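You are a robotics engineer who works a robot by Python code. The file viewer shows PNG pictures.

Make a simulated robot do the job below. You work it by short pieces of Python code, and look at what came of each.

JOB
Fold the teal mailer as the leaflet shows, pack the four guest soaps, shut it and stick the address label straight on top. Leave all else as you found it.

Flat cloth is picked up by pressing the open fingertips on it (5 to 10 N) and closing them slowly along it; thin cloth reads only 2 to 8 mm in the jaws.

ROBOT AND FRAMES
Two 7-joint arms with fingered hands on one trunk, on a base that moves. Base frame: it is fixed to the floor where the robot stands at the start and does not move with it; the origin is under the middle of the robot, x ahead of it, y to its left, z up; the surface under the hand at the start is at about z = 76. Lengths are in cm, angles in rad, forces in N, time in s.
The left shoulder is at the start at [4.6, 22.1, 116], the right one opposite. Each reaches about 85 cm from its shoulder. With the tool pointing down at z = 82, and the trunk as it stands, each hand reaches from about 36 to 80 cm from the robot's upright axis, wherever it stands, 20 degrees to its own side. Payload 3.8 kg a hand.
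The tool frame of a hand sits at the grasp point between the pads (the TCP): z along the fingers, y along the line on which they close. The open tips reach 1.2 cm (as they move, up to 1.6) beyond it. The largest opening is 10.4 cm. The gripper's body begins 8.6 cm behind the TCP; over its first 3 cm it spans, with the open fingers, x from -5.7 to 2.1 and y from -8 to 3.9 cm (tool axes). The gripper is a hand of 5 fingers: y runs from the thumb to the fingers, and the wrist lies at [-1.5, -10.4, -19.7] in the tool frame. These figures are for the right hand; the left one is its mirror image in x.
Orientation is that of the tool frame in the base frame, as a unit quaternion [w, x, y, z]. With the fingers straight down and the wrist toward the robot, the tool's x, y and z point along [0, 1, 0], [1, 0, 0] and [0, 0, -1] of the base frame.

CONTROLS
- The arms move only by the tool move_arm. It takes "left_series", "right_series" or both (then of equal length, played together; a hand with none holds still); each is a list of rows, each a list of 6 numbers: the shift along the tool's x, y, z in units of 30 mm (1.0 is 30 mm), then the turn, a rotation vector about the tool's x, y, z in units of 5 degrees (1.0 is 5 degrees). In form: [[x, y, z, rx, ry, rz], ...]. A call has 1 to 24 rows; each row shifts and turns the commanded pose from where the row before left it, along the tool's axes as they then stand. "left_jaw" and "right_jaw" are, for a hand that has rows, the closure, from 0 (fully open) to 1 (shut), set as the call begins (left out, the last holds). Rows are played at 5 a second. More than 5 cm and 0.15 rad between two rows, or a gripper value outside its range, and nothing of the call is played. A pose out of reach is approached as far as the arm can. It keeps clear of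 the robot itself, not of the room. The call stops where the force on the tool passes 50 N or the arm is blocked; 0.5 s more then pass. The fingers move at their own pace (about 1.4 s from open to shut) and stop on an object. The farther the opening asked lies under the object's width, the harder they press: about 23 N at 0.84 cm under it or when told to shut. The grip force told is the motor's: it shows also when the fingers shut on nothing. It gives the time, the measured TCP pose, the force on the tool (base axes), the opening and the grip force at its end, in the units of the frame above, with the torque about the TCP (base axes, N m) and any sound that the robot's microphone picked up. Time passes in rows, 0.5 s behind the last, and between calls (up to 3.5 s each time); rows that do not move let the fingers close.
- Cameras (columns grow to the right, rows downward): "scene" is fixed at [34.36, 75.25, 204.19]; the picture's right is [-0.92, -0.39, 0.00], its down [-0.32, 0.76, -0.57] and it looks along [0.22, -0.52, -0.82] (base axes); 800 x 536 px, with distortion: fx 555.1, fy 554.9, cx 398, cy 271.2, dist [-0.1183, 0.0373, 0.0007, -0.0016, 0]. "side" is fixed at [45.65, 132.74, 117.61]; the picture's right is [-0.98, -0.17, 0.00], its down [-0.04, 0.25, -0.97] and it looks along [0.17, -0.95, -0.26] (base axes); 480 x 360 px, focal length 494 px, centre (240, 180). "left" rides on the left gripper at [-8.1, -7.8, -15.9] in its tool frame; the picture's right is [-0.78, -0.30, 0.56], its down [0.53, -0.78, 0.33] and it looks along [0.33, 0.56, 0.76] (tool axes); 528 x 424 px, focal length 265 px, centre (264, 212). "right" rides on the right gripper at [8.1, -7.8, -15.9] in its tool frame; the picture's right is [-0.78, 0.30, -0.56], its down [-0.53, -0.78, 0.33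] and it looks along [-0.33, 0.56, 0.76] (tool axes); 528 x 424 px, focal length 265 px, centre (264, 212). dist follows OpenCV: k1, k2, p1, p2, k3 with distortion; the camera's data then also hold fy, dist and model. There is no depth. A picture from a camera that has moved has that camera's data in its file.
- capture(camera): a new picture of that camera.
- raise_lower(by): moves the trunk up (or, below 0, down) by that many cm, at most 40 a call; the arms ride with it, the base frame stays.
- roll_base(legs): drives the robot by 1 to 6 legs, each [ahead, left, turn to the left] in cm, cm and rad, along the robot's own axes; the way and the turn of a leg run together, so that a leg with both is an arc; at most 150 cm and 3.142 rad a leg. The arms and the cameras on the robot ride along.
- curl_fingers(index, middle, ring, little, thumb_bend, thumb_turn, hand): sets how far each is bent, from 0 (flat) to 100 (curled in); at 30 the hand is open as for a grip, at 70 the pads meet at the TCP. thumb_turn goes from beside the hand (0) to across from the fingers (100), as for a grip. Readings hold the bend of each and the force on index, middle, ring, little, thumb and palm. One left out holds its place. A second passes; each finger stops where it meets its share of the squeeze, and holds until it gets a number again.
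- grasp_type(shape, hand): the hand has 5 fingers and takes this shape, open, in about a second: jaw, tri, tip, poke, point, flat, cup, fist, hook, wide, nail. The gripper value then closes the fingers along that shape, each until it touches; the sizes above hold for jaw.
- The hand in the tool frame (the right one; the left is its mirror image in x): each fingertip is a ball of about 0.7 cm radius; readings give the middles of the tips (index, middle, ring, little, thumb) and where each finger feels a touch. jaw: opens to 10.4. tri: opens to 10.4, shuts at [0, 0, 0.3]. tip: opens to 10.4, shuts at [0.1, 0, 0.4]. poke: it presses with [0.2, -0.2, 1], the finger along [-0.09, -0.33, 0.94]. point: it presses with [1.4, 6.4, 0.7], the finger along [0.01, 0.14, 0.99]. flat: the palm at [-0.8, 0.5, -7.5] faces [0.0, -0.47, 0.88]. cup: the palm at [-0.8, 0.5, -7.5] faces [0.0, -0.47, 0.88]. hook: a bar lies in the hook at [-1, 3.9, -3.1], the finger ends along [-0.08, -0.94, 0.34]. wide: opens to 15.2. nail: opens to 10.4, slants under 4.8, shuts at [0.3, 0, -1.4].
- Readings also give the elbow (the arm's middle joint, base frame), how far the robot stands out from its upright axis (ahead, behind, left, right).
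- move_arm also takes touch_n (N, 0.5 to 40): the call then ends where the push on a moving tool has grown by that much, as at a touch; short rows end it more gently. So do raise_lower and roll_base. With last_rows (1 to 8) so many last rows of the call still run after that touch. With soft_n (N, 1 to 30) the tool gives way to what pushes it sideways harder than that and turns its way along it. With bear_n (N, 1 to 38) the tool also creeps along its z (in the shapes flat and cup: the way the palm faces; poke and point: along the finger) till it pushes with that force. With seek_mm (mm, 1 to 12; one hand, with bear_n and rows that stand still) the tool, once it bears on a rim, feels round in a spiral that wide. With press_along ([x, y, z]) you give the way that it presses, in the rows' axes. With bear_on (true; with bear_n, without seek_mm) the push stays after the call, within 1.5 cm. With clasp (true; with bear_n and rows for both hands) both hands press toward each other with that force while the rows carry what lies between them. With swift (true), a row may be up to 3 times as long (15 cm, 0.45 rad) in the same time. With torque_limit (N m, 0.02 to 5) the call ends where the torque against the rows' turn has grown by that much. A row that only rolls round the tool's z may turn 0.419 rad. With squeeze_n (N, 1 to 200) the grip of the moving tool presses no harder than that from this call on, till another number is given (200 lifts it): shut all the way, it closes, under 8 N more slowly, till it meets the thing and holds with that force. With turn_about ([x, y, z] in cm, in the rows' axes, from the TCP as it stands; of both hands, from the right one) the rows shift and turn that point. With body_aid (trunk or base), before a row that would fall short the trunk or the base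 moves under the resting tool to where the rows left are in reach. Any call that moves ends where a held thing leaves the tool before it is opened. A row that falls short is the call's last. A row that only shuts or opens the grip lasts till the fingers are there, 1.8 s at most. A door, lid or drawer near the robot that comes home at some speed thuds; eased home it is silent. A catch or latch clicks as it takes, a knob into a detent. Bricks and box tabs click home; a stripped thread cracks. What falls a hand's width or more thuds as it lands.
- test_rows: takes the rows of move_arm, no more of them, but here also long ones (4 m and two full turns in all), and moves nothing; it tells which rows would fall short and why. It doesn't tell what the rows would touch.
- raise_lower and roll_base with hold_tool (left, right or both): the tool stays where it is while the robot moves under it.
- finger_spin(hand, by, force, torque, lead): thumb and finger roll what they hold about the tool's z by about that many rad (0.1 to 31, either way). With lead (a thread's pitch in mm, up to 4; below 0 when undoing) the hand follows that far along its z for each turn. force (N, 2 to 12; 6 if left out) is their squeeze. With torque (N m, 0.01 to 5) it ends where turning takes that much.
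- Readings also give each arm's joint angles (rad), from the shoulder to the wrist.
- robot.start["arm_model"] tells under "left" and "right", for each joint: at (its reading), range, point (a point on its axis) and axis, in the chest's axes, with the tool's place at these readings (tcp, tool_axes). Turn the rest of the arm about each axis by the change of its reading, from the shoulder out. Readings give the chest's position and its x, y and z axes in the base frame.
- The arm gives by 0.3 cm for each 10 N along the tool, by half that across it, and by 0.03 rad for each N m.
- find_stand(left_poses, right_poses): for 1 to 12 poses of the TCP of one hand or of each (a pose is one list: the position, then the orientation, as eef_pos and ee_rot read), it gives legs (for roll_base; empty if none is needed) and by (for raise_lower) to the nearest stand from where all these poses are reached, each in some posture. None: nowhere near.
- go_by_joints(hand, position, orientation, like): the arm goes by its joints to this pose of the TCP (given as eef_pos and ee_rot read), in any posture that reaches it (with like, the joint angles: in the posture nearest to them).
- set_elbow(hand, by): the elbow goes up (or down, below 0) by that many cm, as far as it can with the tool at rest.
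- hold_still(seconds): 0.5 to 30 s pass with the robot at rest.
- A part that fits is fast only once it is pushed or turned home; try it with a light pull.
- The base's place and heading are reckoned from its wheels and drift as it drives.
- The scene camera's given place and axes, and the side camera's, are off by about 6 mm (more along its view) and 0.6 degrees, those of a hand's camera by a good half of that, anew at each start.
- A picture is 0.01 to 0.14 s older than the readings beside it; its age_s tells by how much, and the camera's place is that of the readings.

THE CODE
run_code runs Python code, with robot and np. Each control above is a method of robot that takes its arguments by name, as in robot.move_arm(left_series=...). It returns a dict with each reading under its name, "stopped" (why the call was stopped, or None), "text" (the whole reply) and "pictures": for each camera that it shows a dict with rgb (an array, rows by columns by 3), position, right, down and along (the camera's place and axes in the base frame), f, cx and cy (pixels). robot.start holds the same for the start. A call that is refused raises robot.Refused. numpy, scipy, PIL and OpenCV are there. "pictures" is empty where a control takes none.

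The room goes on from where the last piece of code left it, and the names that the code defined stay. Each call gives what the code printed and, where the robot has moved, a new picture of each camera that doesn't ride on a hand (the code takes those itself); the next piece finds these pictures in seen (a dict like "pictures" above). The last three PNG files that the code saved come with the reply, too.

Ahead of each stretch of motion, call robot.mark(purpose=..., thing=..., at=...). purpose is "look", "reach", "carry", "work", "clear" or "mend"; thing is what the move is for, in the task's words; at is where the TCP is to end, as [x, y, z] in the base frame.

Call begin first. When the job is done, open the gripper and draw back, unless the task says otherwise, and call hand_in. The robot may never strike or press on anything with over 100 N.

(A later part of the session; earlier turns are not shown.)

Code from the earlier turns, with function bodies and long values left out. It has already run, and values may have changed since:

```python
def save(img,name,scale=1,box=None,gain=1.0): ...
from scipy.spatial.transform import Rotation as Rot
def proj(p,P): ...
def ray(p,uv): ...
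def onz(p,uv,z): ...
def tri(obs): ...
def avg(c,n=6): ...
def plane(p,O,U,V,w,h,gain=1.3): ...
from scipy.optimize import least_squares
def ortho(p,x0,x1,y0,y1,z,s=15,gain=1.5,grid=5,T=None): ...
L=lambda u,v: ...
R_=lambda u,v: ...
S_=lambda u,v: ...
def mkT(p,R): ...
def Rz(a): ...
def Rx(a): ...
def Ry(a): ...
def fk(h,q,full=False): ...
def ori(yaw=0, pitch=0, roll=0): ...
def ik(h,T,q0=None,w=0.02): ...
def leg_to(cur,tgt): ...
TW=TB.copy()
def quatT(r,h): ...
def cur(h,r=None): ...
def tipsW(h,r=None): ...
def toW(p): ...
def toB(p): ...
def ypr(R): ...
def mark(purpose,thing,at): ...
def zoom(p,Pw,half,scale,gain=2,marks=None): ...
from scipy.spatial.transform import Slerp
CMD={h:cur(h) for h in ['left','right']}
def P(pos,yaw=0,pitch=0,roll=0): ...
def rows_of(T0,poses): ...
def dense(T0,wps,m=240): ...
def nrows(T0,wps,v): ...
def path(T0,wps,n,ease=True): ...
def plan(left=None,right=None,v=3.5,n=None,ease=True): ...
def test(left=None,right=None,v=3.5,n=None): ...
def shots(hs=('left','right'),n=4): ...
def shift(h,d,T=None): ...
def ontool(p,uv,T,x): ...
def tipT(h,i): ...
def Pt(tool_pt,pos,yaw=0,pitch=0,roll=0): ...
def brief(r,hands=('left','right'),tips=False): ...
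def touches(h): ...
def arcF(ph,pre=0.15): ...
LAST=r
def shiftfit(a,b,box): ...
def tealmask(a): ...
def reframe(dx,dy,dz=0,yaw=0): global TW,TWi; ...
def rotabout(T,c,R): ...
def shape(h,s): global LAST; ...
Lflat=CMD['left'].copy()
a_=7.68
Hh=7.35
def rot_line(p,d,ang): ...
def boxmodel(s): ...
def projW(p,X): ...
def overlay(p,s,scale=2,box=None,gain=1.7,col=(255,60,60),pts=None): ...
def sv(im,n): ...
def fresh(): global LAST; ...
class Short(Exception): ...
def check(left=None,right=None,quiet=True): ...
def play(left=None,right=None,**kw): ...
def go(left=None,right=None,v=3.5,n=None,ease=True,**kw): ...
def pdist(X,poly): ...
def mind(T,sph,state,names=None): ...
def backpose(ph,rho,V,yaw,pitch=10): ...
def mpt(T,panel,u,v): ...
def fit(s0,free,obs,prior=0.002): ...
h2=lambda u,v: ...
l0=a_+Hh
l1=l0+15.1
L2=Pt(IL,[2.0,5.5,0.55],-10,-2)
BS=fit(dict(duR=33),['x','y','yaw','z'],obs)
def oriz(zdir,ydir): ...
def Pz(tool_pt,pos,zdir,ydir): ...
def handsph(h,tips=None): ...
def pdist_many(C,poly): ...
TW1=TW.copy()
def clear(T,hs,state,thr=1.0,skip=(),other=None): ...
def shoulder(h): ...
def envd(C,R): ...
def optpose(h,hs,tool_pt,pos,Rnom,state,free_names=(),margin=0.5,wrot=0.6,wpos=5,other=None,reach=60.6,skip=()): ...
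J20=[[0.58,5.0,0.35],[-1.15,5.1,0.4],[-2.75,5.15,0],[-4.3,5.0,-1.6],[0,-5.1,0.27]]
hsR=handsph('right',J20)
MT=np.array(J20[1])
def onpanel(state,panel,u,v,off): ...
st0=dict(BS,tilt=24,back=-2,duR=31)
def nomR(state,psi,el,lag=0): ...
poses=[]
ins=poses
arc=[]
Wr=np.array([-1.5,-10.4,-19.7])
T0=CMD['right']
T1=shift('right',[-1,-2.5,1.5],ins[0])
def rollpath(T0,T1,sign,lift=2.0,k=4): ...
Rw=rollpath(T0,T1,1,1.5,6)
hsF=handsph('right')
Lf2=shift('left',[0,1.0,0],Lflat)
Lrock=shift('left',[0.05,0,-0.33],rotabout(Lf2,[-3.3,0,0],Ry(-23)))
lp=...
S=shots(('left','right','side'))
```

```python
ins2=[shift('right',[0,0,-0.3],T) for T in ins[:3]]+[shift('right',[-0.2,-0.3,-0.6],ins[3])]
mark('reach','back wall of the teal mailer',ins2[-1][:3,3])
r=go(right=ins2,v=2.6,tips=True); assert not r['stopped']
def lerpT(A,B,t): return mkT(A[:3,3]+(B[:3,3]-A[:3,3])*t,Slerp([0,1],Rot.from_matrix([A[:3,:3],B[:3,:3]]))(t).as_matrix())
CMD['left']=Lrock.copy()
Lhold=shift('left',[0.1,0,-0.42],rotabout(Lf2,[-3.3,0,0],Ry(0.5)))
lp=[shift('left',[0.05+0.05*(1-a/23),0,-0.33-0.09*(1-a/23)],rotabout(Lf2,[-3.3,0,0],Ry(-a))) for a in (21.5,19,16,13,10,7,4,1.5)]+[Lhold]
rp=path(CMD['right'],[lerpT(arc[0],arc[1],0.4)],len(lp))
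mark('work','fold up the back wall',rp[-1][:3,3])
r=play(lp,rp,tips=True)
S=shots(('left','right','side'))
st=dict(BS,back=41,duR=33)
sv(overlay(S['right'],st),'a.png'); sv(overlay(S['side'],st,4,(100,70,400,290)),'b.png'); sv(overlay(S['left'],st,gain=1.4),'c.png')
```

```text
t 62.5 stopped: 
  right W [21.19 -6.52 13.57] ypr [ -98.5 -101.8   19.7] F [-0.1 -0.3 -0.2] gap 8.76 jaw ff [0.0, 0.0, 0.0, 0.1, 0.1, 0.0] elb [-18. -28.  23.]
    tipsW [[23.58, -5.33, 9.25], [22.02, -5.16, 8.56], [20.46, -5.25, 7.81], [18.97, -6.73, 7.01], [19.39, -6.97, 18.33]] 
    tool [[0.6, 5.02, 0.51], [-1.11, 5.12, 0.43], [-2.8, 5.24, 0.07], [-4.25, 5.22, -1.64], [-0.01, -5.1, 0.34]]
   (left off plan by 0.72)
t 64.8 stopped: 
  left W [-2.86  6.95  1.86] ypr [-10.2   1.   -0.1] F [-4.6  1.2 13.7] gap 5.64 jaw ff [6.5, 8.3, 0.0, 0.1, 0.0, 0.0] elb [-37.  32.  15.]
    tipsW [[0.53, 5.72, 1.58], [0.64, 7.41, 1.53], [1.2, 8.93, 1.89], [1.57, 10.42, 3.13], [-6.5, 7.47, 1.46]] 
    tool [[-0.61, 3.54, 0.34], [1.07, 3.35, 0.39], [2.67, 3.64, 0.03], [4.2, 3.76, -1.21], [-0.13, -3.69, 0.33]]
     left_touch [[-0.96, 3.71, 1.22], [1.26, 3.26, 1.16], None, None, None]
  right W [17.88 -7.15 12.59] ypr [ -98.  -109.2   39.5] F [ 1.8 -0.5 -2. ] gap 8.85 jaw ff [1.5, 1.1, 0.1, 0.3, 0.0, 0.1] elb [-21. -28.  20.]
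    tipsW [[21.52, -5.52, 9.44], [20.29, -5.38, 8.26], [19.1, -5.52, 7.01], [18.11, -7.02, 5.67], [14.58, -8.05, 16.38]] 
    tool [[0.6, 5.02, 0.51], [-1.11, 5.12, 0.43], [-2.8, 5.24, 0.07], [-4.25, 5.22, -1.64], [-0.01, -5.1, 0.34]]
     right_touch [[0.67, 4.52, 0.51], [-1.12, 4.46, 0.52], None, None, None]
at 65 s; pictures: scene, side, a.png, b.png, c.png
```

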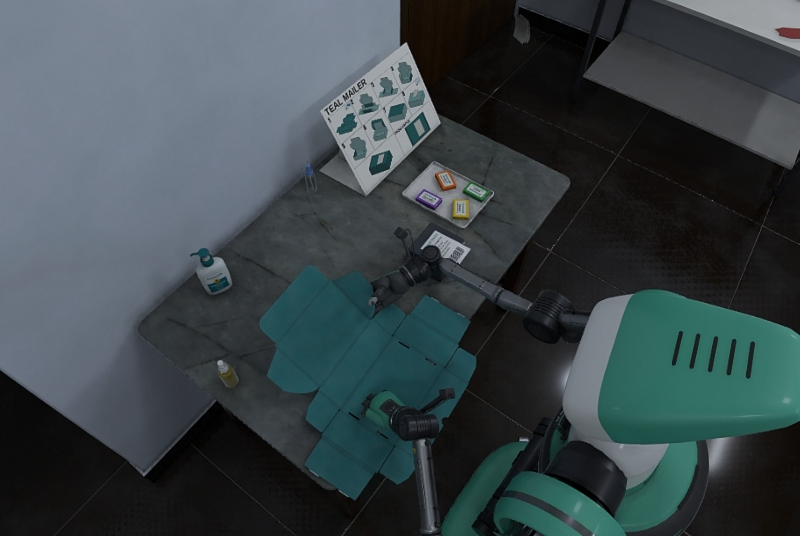

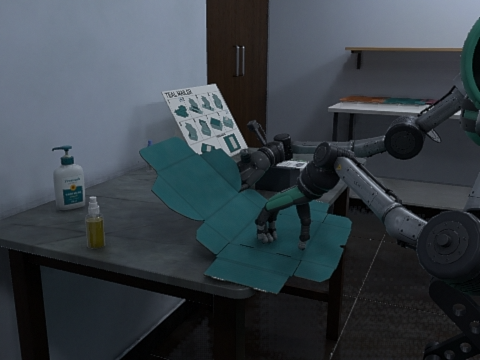

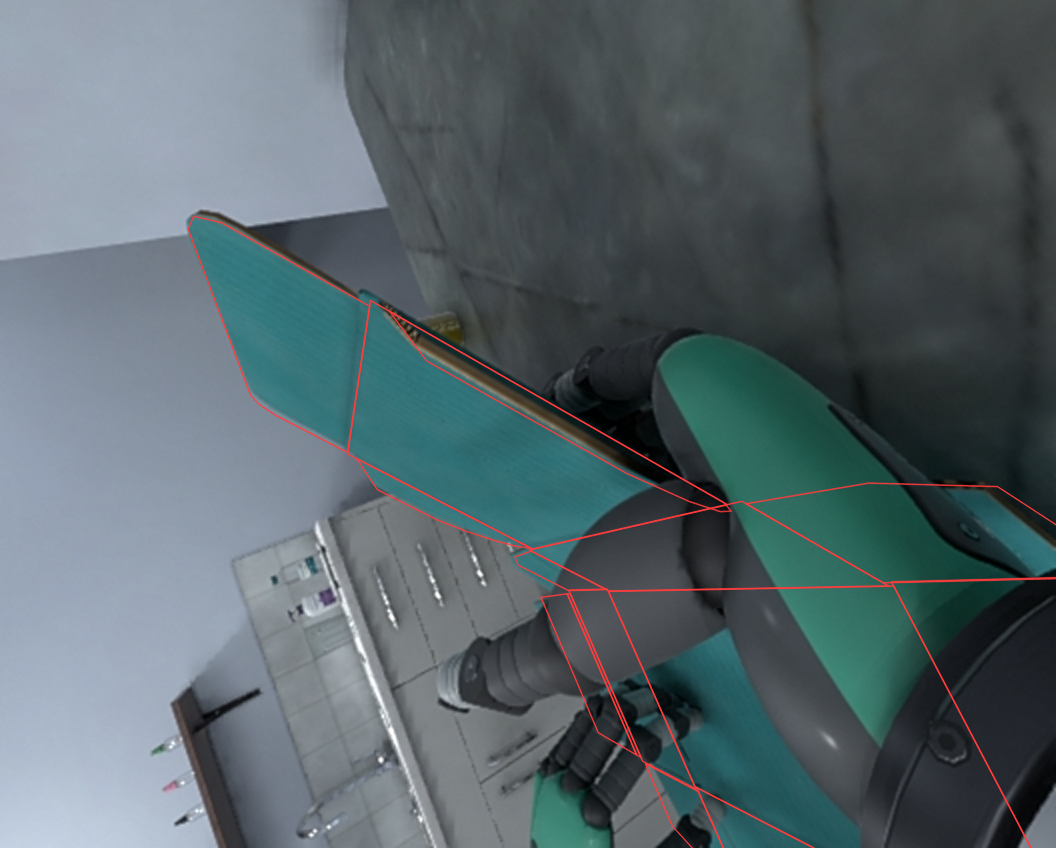

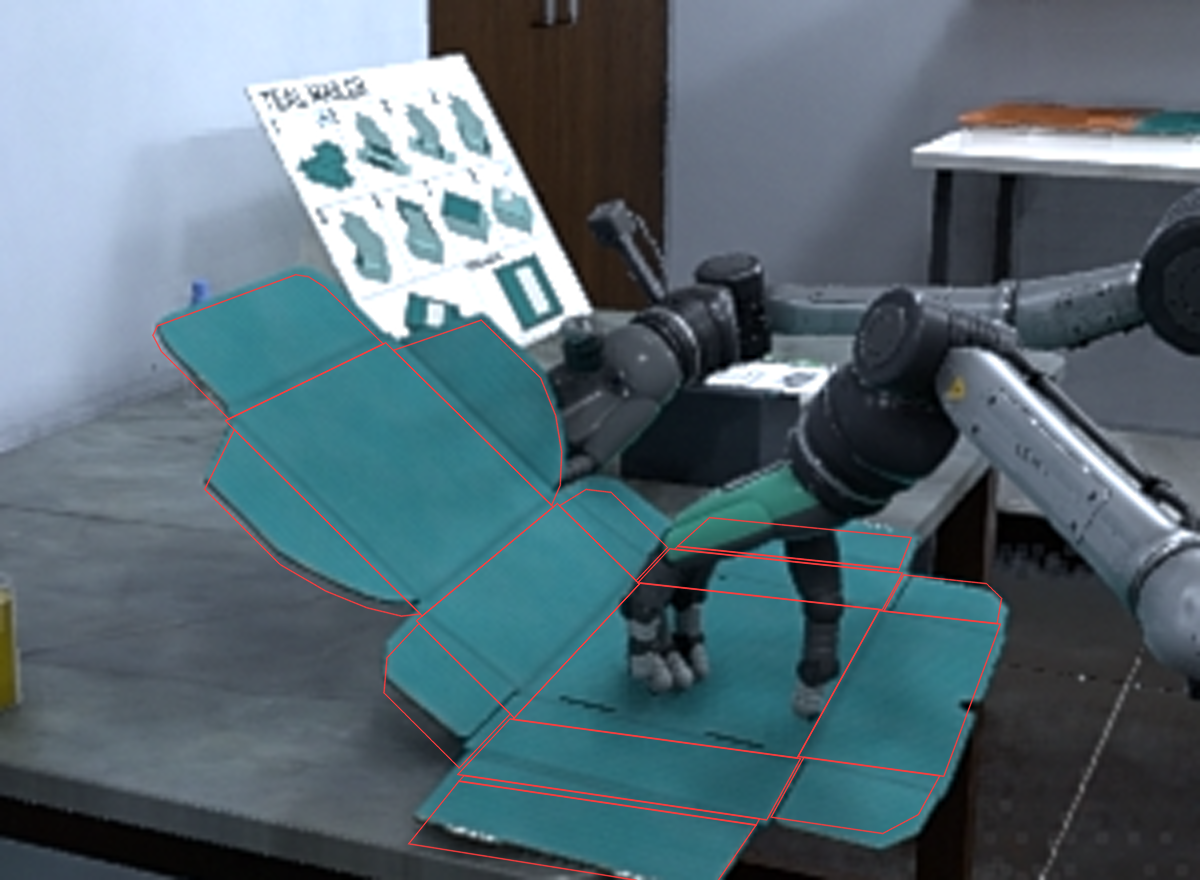

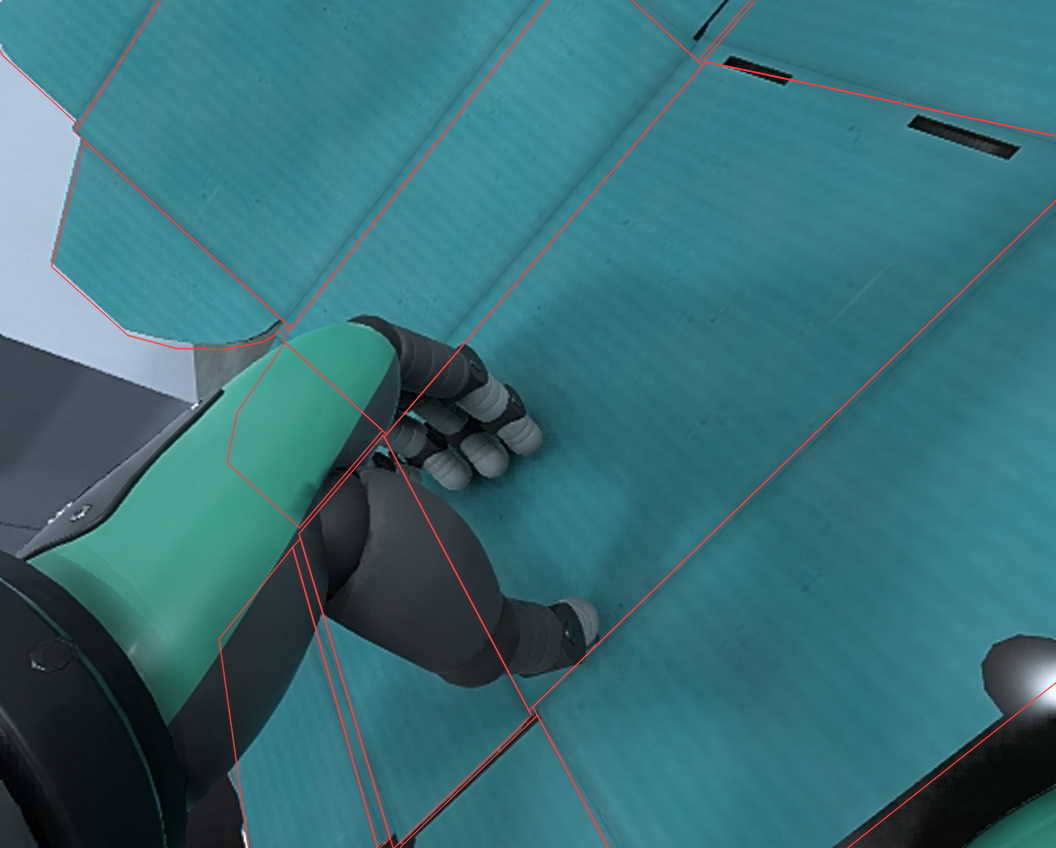

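```python
CMD['left']=Lhold.copy()
mark('work','fold up the back wall',arc[4][:3,3])
r=go(right=arc[1:5],v=2.4,tips=True); brief(r,('left',))
S=shots(('left','right','side'))
st=dict(BS,back=110,duR=33)
sv(overlay(S['right'],st),'a.png'); sv(overlay(S['side'],st,4,(100,70,400,290)),'b.png'); sv(overlay(S['left'],st,gain=1.4),'c.png')
```

```text
t 69.1 stopped: 
  right W [ 1.2  -8.83 13.48] ypr [47.1 28.9 67.7] F [1.5 1.  0.1] gap 8.41 jaw ff [0.4, 1.1, 1.0, 0.1, 1.1, 0.0] elb [-35. -35.  13.]
    tipsW [[5.39, -6.67, 14.77], [5.85, -7.1, 13.24], [6.48, -7.97, 11.86], [7.06, -9.63, 10.85], [-2.89, -9.9, 12.55]] 
    tool [[0.58, 4.84, 0.42], [-1.07, 4.84, 0.42], [-2.75, 4.87, -0.07], [-4.27, 4.66, -1.4], [0.0, -4.31, 0.42]]
     right_touch [[0.47, 4.13, 0.62], [-1.06, 4.29, 0.65], [-2.81, 4.4, 0.13], None, [1.29, -1.74, -7.91]]
t 69.1 stopped: 
  left W [-2.75  6.91  1.42] ypr [-10.2   0.   -0.2] F [-3.8 -1.3  8.6] gap 5.79 jaw ff [0.0, 7.3, 0.1, 0.1, 1.2, 0.1] elb [-37.  32.  15.]
     left_touch [None, [0.9, 3.56, 1.17], None, None, [-0.41, -4.14, 1.17]]
at 69 s; pictures: scene, side, a.png, b.png, c.png
```

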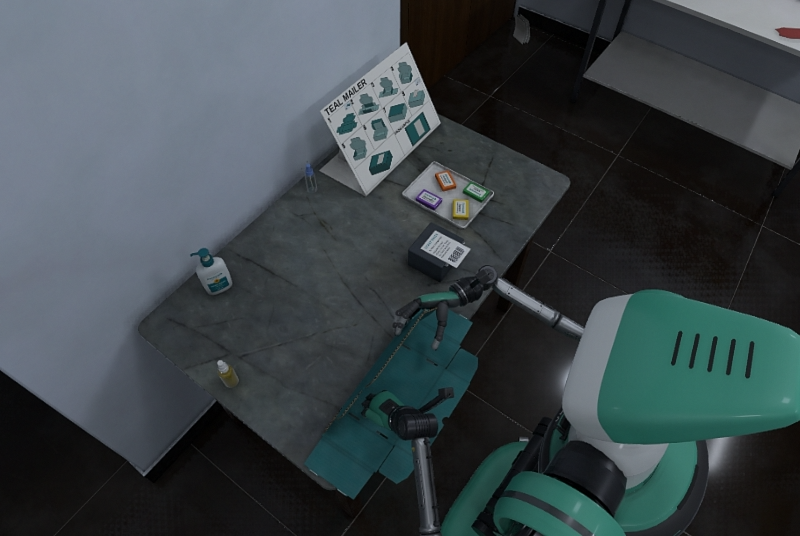

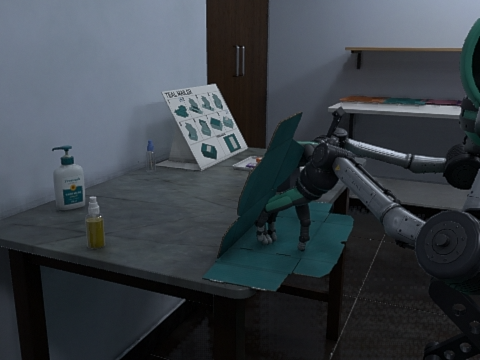

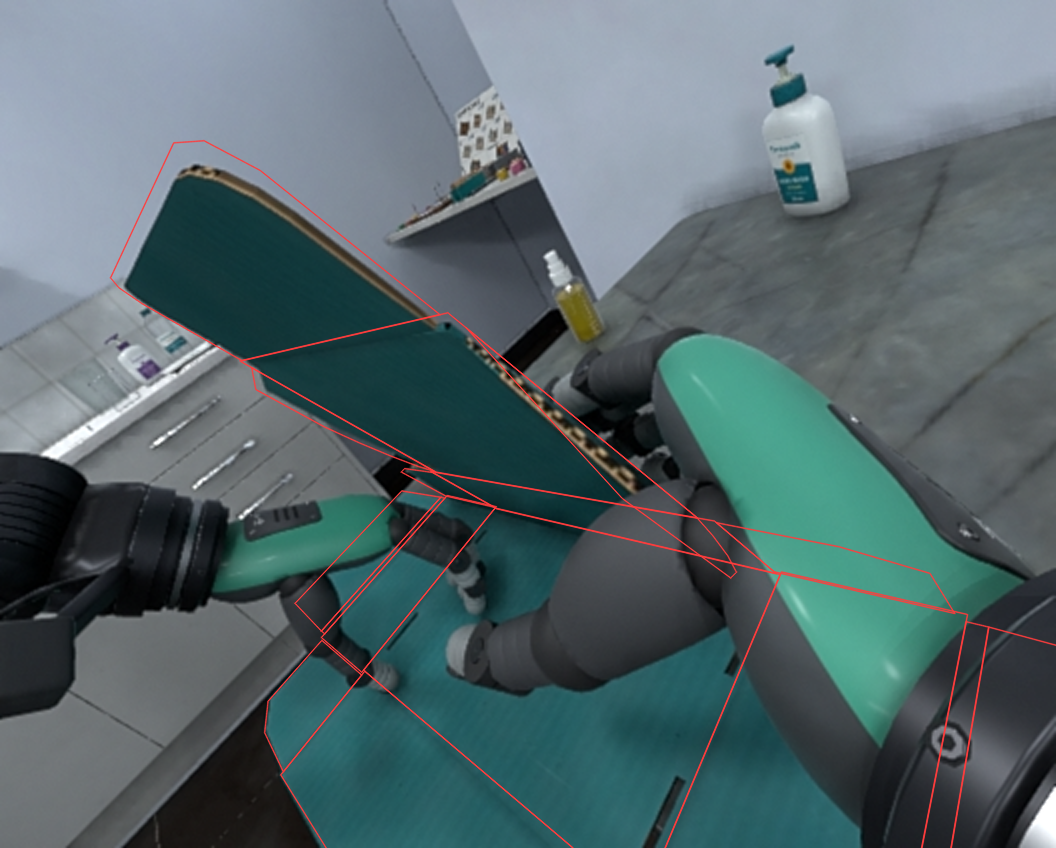

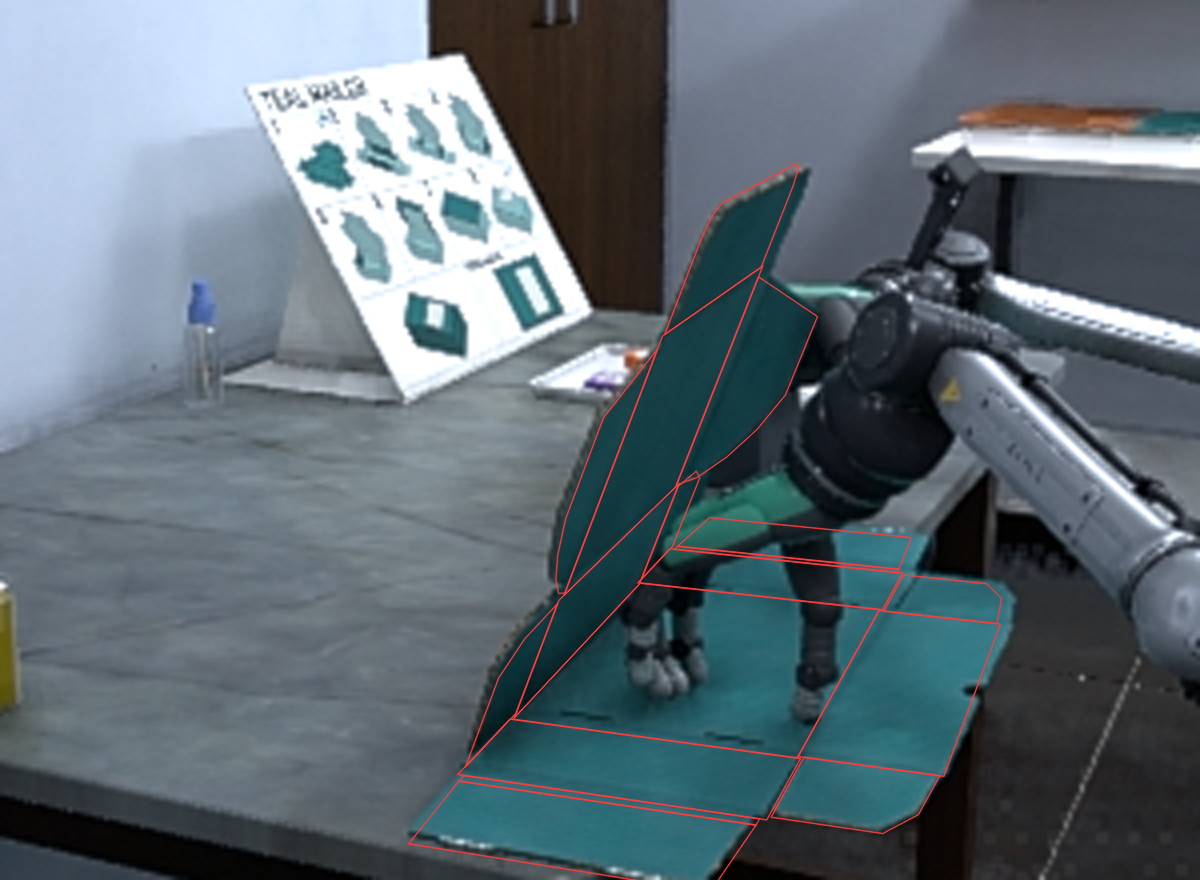

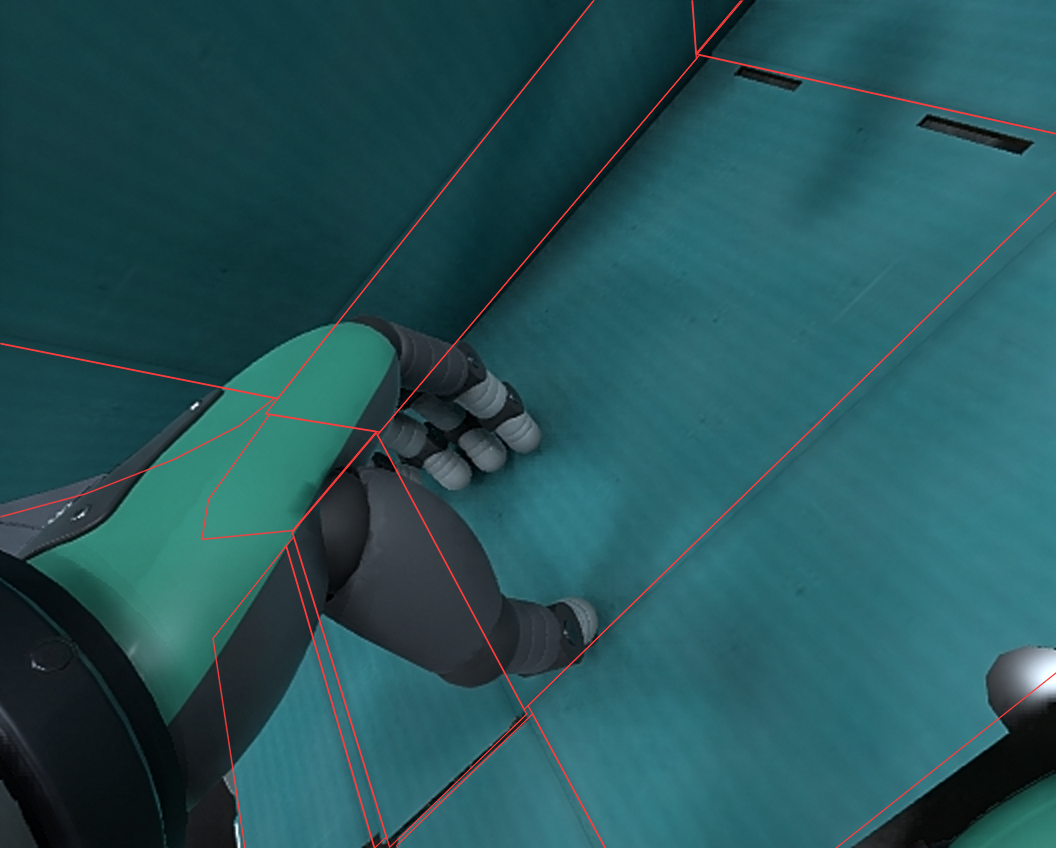

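```python
A116=lerpT(arc[4],arc[5],0.4); A86=lerpT(arc[2],arc[3],0.75)
mark('work','fold up the back wall',A86[:3,3])
rp=path(CMD['right'],[A116],2,False)+[A116]+path(A116,[arc[4],arc[3],A86],8)
r=play(right=rp,tips=True); brief(r,('left',))
S=shots(('left','right','side'))
st=dict(BS,back=86,duR=33)
sv(overlay(S['right'],st),'a.png'); sv(overlay(S['side'],st,4,(100,70,400,290)),'b.png'); sv(overlay(S['left'],st,gain=1.4),'c.png')
```

```text
(right off plan by 3.42)
t 71.4 stopped: stopped in row 9 (right hand): the held thing left the tool; the commanded pose is now the measured one
  right W [ 3.91 -8.51 14.65] ypr [24.4  5.6 76.2] F [ 0.6 -0.2  0.2] gap 8.72 jaw ff [0.3, 0.3, 0.0, 0.1, 0.0, 0.0] elb [-32. -34.  14.]
    tipsW [[8.61, -6.31, 15.22], [8.74, -6.71, 13.66], [9.0, -7.4, 12.14], [9.77, -9.27, 11.0], [-1.08, -9.9, 14.51]] 
    tool [[0.57, 5.17, 0.43], [-1.05, 5.13, 0.39], [-2.7, 5.12, 0.04], [-4.29, 5.21, -1.65], [0.05, -5.17, 0.3]]
     right_touch [[0.58, 4.47, 0.61], None, None, None, None]
t 71.4 stopped: stopped in row 9 (right hand): the held thing left the tool; the commanded pose is now the measured one
  left W [-2.87  6.93  1.51] ypr [-10.2   0.6   0. ] F [-0.3  0.1  2.3] gap 5.82 jaw ff [0.1, 2.2, 0.0, 0.1, 0.1, 0.0] elb [-37.  32.  15.]
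     left_touch [None, [0.81, 3.74, 1.31], None, None, None]
at 72 s; pictures: scene, side, a.png, b.png, c.png
```

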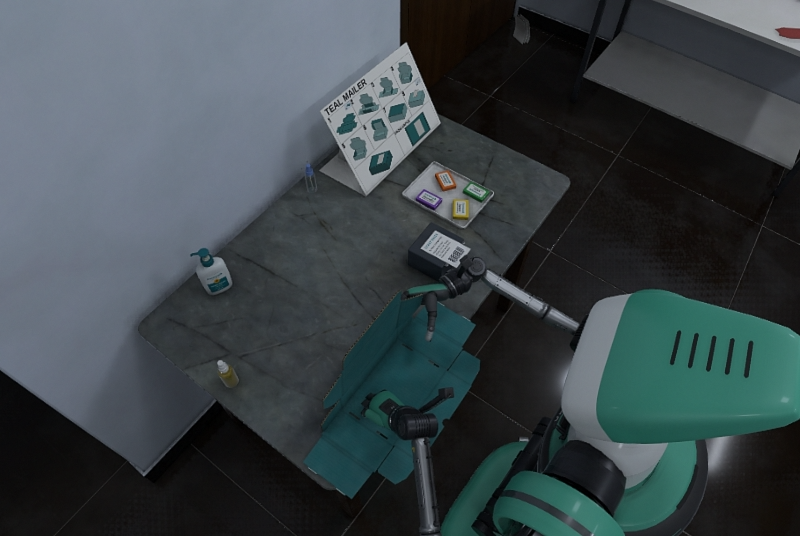

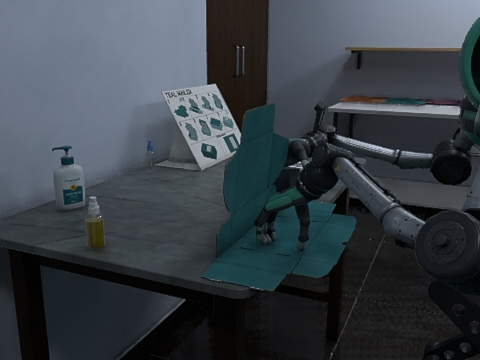

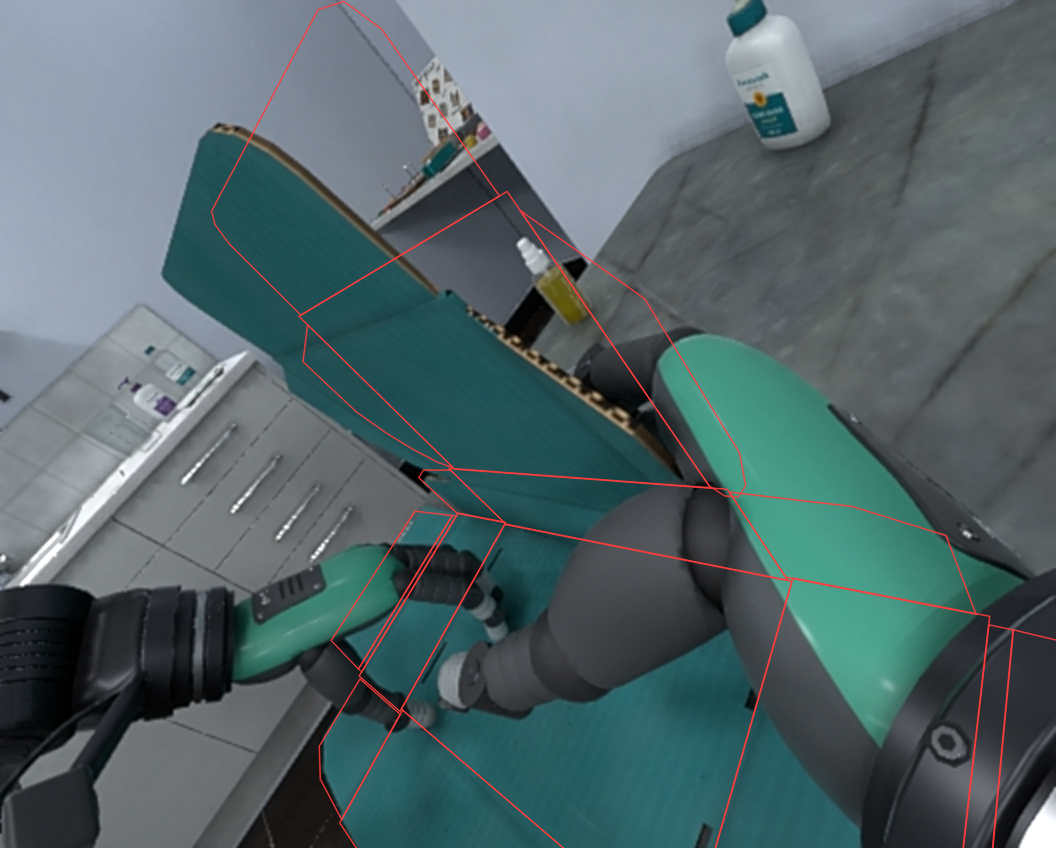

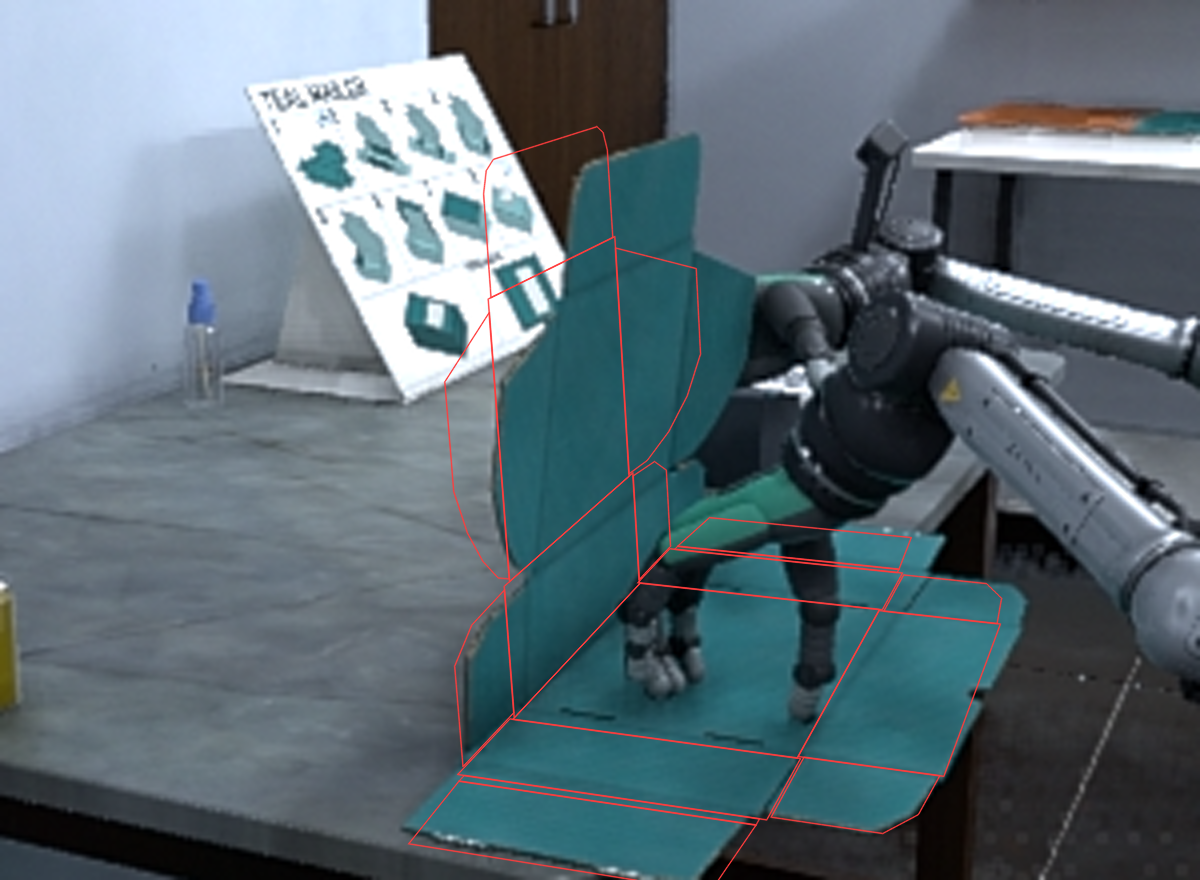

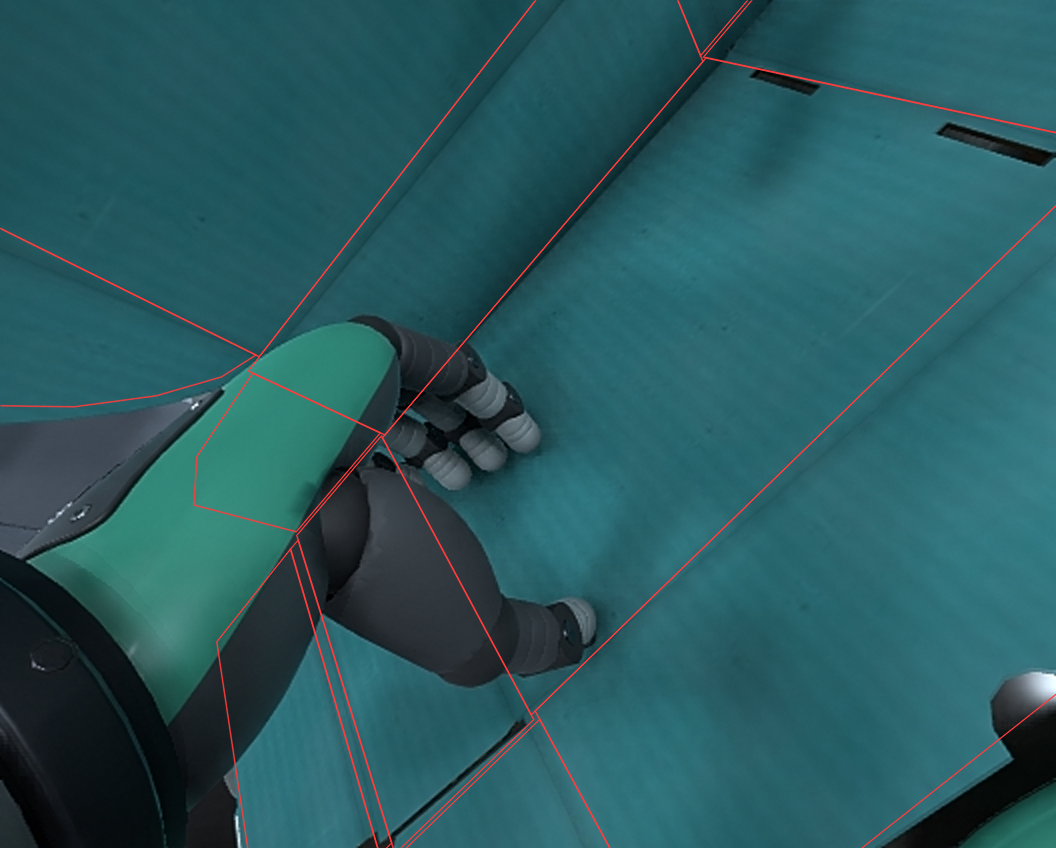

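```python
q4=lambda u,v:(100+u/4,70+v/4)
obs=[(S['left'],('floor',-a_-.15,11.6),h2(523,722)),(S['left'],('floor',-4.1,-11.15),h2(997,144)),(S['left'],('floor',4.1,-11.15),h2(785,82)),(S['left'],('front',-a_-Hh+1.0,0),h2(1019,697)),
(S['right'],('lid',l1,-10.75),h2(447,291)),(S['right'],('lid',l1,10.75),h2(272,357)),(S['right'],('duL',l0+12.2,17.2),h2(288,390)),(S['right'],('duR',l0+12.2,-17.2),h2(640,417))]
BS=fit(dict(BS,back=95,duR=35),['x','y','yaw','back','duR'],obs)
sv(overlay(S['right'],BS),'a.png'); sv(overlay(S['side'],BS,4,(100,70,400,290)),'b.png'); sv(overlay(S['left'],BS,gain=1.4),'c.png')
```

```text
{'x': 0.65, 'y': -0.13, 'yaw': 2.69, 'back': 94.66, 'duR': 18.74} res [1.9 1.9 2.  4.1 6.2 3.2 2.5 1.9]
at 72 s; pictures: a.png, b.png, c.png
```

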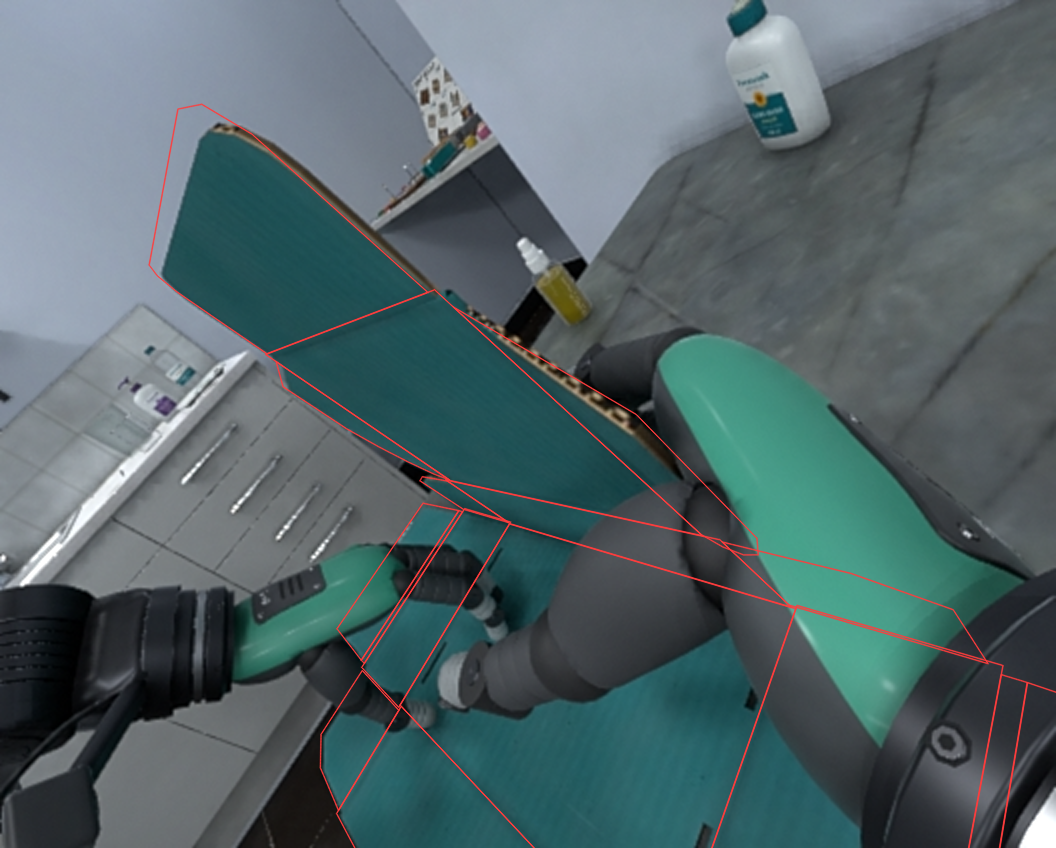

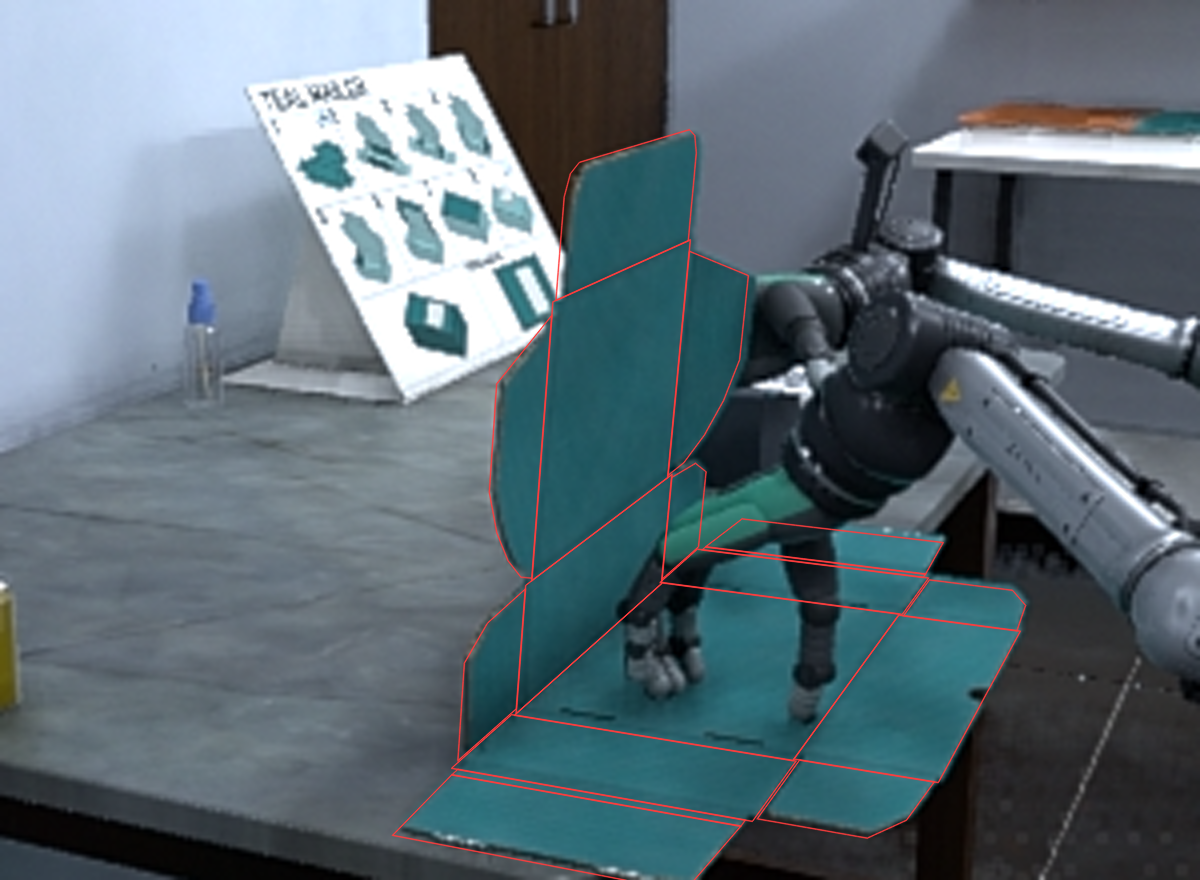

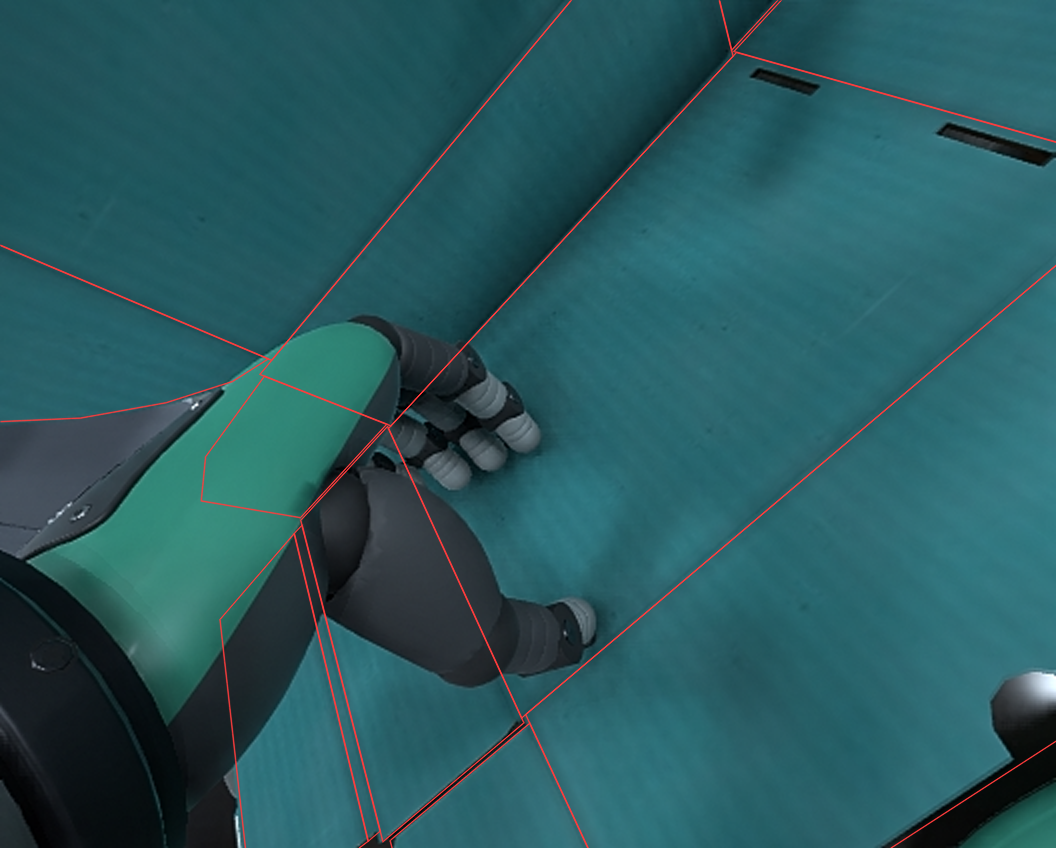

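```python
BS.update(back=91,duR=30)
for h in CMD: CMD[h]=cur(h)
NAIL=[[0.12,2.9,-1.3],[-0.94,-0.34,-4.68],[-2.53,-0.65,-5.52],[-3.65,-0.77,-6.14],[0.13,-2.9,-1.5]]
hsN=handsph('right',NAIL); THN=np.array(NAIL[4])
hsL=handsph('left')
Lh=P([0.5,7,1.5],-78,0)
print('left',clear(Lh,hsL,dict(BS,front=115),1.5))
def frontpose(ph,r=6.0,V=-5,yaw=45,pitch=35,off=1.1):
    return Pt(THN,onpanel(dict(BS,front=ph),'front',-a_-r,V,-off),yaw,pitch)
fa=[frontpose(ph,pitch=pi) for ph,pi in ((0,35),(20,34),(40,32),(60,30),(80,27),(100,23),(114,20))]
for ph,T in zip((0,20,40,60,80,100,114),fa): print(ph,clear(T,hsN,dict(BS,front=ph),1.0,other=(Lh,hsL)),(T@np.r_[Wr,1])[:3].round(0))
pre=[Pt(THN,[-18,-9,3],45,33),Pt(THN,[-16.3,-7.5,-1.2],45,35)]
out=[shift('right',[1.2,-7,1.5]),shift('right',[-1,-15,2.5],mkT(CMD['right'][:3,3],lerpT(CMD['right'],pre[0],0.2)[:3,:3])),P([-11,-19,11],45,28,20)]
hsJ=handsph('right')
for T in path(CMD['right'],out,12): print(clear(T,hsJ,BS,1.0),end=' ')
print(check(right=out+pre+fa,quiet=False), check(left=[Lh],quiet=False))
```

```text
left {'floor': 'm10 -0.3', 'lid': 'l0 1.3', 'owL': 't10 0.4', 'table': 'm10 0.1'}
0 {'front': 't10 0.2'} [-23. -19.  10.]
20 {'front': 't10 0.2'} [-23. -19.  12.]
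40 {'front': 't10 0.2'} [-22. -18.  15.]
60 {'front': 't10 0.2'} [-21. -18.  17.]
80 {'front': 't10 0.2'} [-18. -17.  19.]
100 {'front': 't10 0.2'} [-16. -17.  20.]
114 {'front': 't10 0.2'} [-14. -16.  21.]
{'lid': 'i10 -0.2', 'duR': 'i7 0.4'} {'lid': 'i10 0.2', 'duR': 'i10 0.2'} {} {} {} {} {} {} {} {} {} {} every row is in reach
every row is in reach
True True
at 72 s; pictures: scene, side
```

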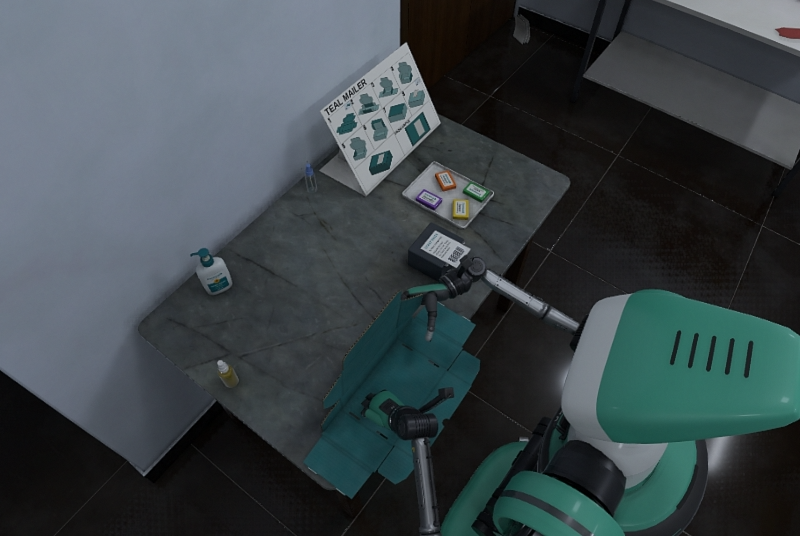

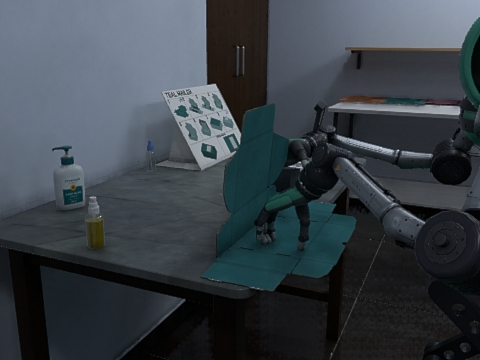

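```python
mark('reach','front wall of the teal mailer',out[-1][:3,3])
rp=path(CMD['right'],out,19)
lp=[CMD['left']]*4+path(CMD['left'],[shift('left',[0.4,0,1.2],mkT(CMD['left'][:3,3],ori(-18))),shift('left',[0,0,1.3],P([0.0,7,1.5],-68)),shift('left',[0,0,0.35],Lh)],15)
r=play(lp,rp,tips=False); assert not r['stopped']
shape('right','nail')
mark('work','hold the mailer floor down',Lh[:3,3])
r=go(left=[shift('left',[0,0,-1.0])],n=4,ease=False,touch_n=4,show=False)
r=play(left=[CMD['left']]*3,bear_n=16,bear_on=True,tips=True)
mark('reach','front wall of the teal mailer',fa[0][:3,3])
r=go(right=pre+[shift('right',[0,0,-0.3],fa[0])],v=2.6,rj=0.59,tips=True)
S=shots(('left','right','side'))
sv(overlay(S['right'],BS),'a.png'); sv(overlay(S['side'],BS,4,(100,70,400,290)),'b.png'); sv(overlay(S['left'],BS,gain=1.4),'c.png')
```

```text
t 75.8 stopped: 
  left W [0.66 7.04 1.77] ypr [-78.1   0.   -0.2] F [ 0.4 -0.7  0.1] gap 5.73 jaw ff [0.0, 0.0, 0.0, 0.1, 0.0, 0.1] elb [-29.  34.  20.]
  right W [-11.01 -19.06  11.  ] ypr [45.1 28.3 20. ] F [-0.8 -0.6  0.3] gap 8.71 jaw ff [0.0, 0.1, 0.1, 0.0, 0.1, 0.0] elb [-52. -38.  16.]
t 76.7 stopped: 
  right W [-10.97 -19.09  11.03] ypr [45.  28.3 20.1] F [ 0.1 -0.1 -1.5] gap 10.17 nail ff [0.0, 0.0, 0.0, 0.0, 0.0, 0.0] elb [-52. -38.  16.]
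    tipsW [[-6.72, -16.05, 13.3], [-11.16, -22.3, 14.35], [-10.42, -24.06, 14.2], [-9.86, -25.23, 13.99], [-15.28, -21.97, 8.16]] 
    tool [[-0.02, 5.69, 0.31], [-0.86, -0.29, -4.53], [-2.57, -0.7, -5.28], [-3.79, -0.98, -5.68], [-0.04, -5.92, 0.27]]
t 78.9 stopped: 
  left W [0.77 6.82 1.41] ypr [-78.    0.3   0.1] F [-1.5  1.8 17.2] gap 5.68 jaw ff [6.5, 2.9, 0.1, 0.0, 7.8, 0.1] elb [-29.  34.  20.]
    tipsW [[0.91, 3.33, 1.03], [2.62, 3.64, 1.03], [4.14, 3.81, 1.41], [5.65, 4.02, 2.65], [0.01, 10.49, 0.98]] 
    tool [[-0.59, 3.44, 0.4], [1.15, 3.49, 0.4], [2.67, 3.64, 0.03], [4.2, 3.76, -1.21], [0.02, -3.75, 0.41]]
     left_mean force [-0.23, 0.98, 12.21]
     left_still pressing with 16
     left_touch [[-1.06, 3.66, 1.18], [0.86, 3.35, 1.18], None, None, [-0.36, -4.15, 1.07]]
   (right off plan by 0.32)
t 81.8 stopped: 
  right W [-10.7   -3.61  -0.47] ypr [44.8 34.6  0.1] F [-8.2 -0.6  5.9] gap 4.23 nail ff [0.0, 0.0, 0.0, 0.0, 9.0, 0.0] elb [-54. -31.  14.]
    tipsW [[-9.62, -2.45, 2.17], [-12.15, -6.32, 3.26], [-11.59, -7.98, 3.67], [-11.18, -9.13, 4.07], [-13.23, -5.7, -0.86]] 
    tool [[0.07, 2.8, -1.28], [-0.9, -0.31, -4.74], [-2.47, -0.71, -5.52], [-3.57, -0.91, -6.14], [0.3, -2.92, -1.54]]
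     right_touch [None, None, None, None, [-0.03, -3.18, -0.68]]
at 82 s; pictures: scene, side, a.png, b.png, c.png
```

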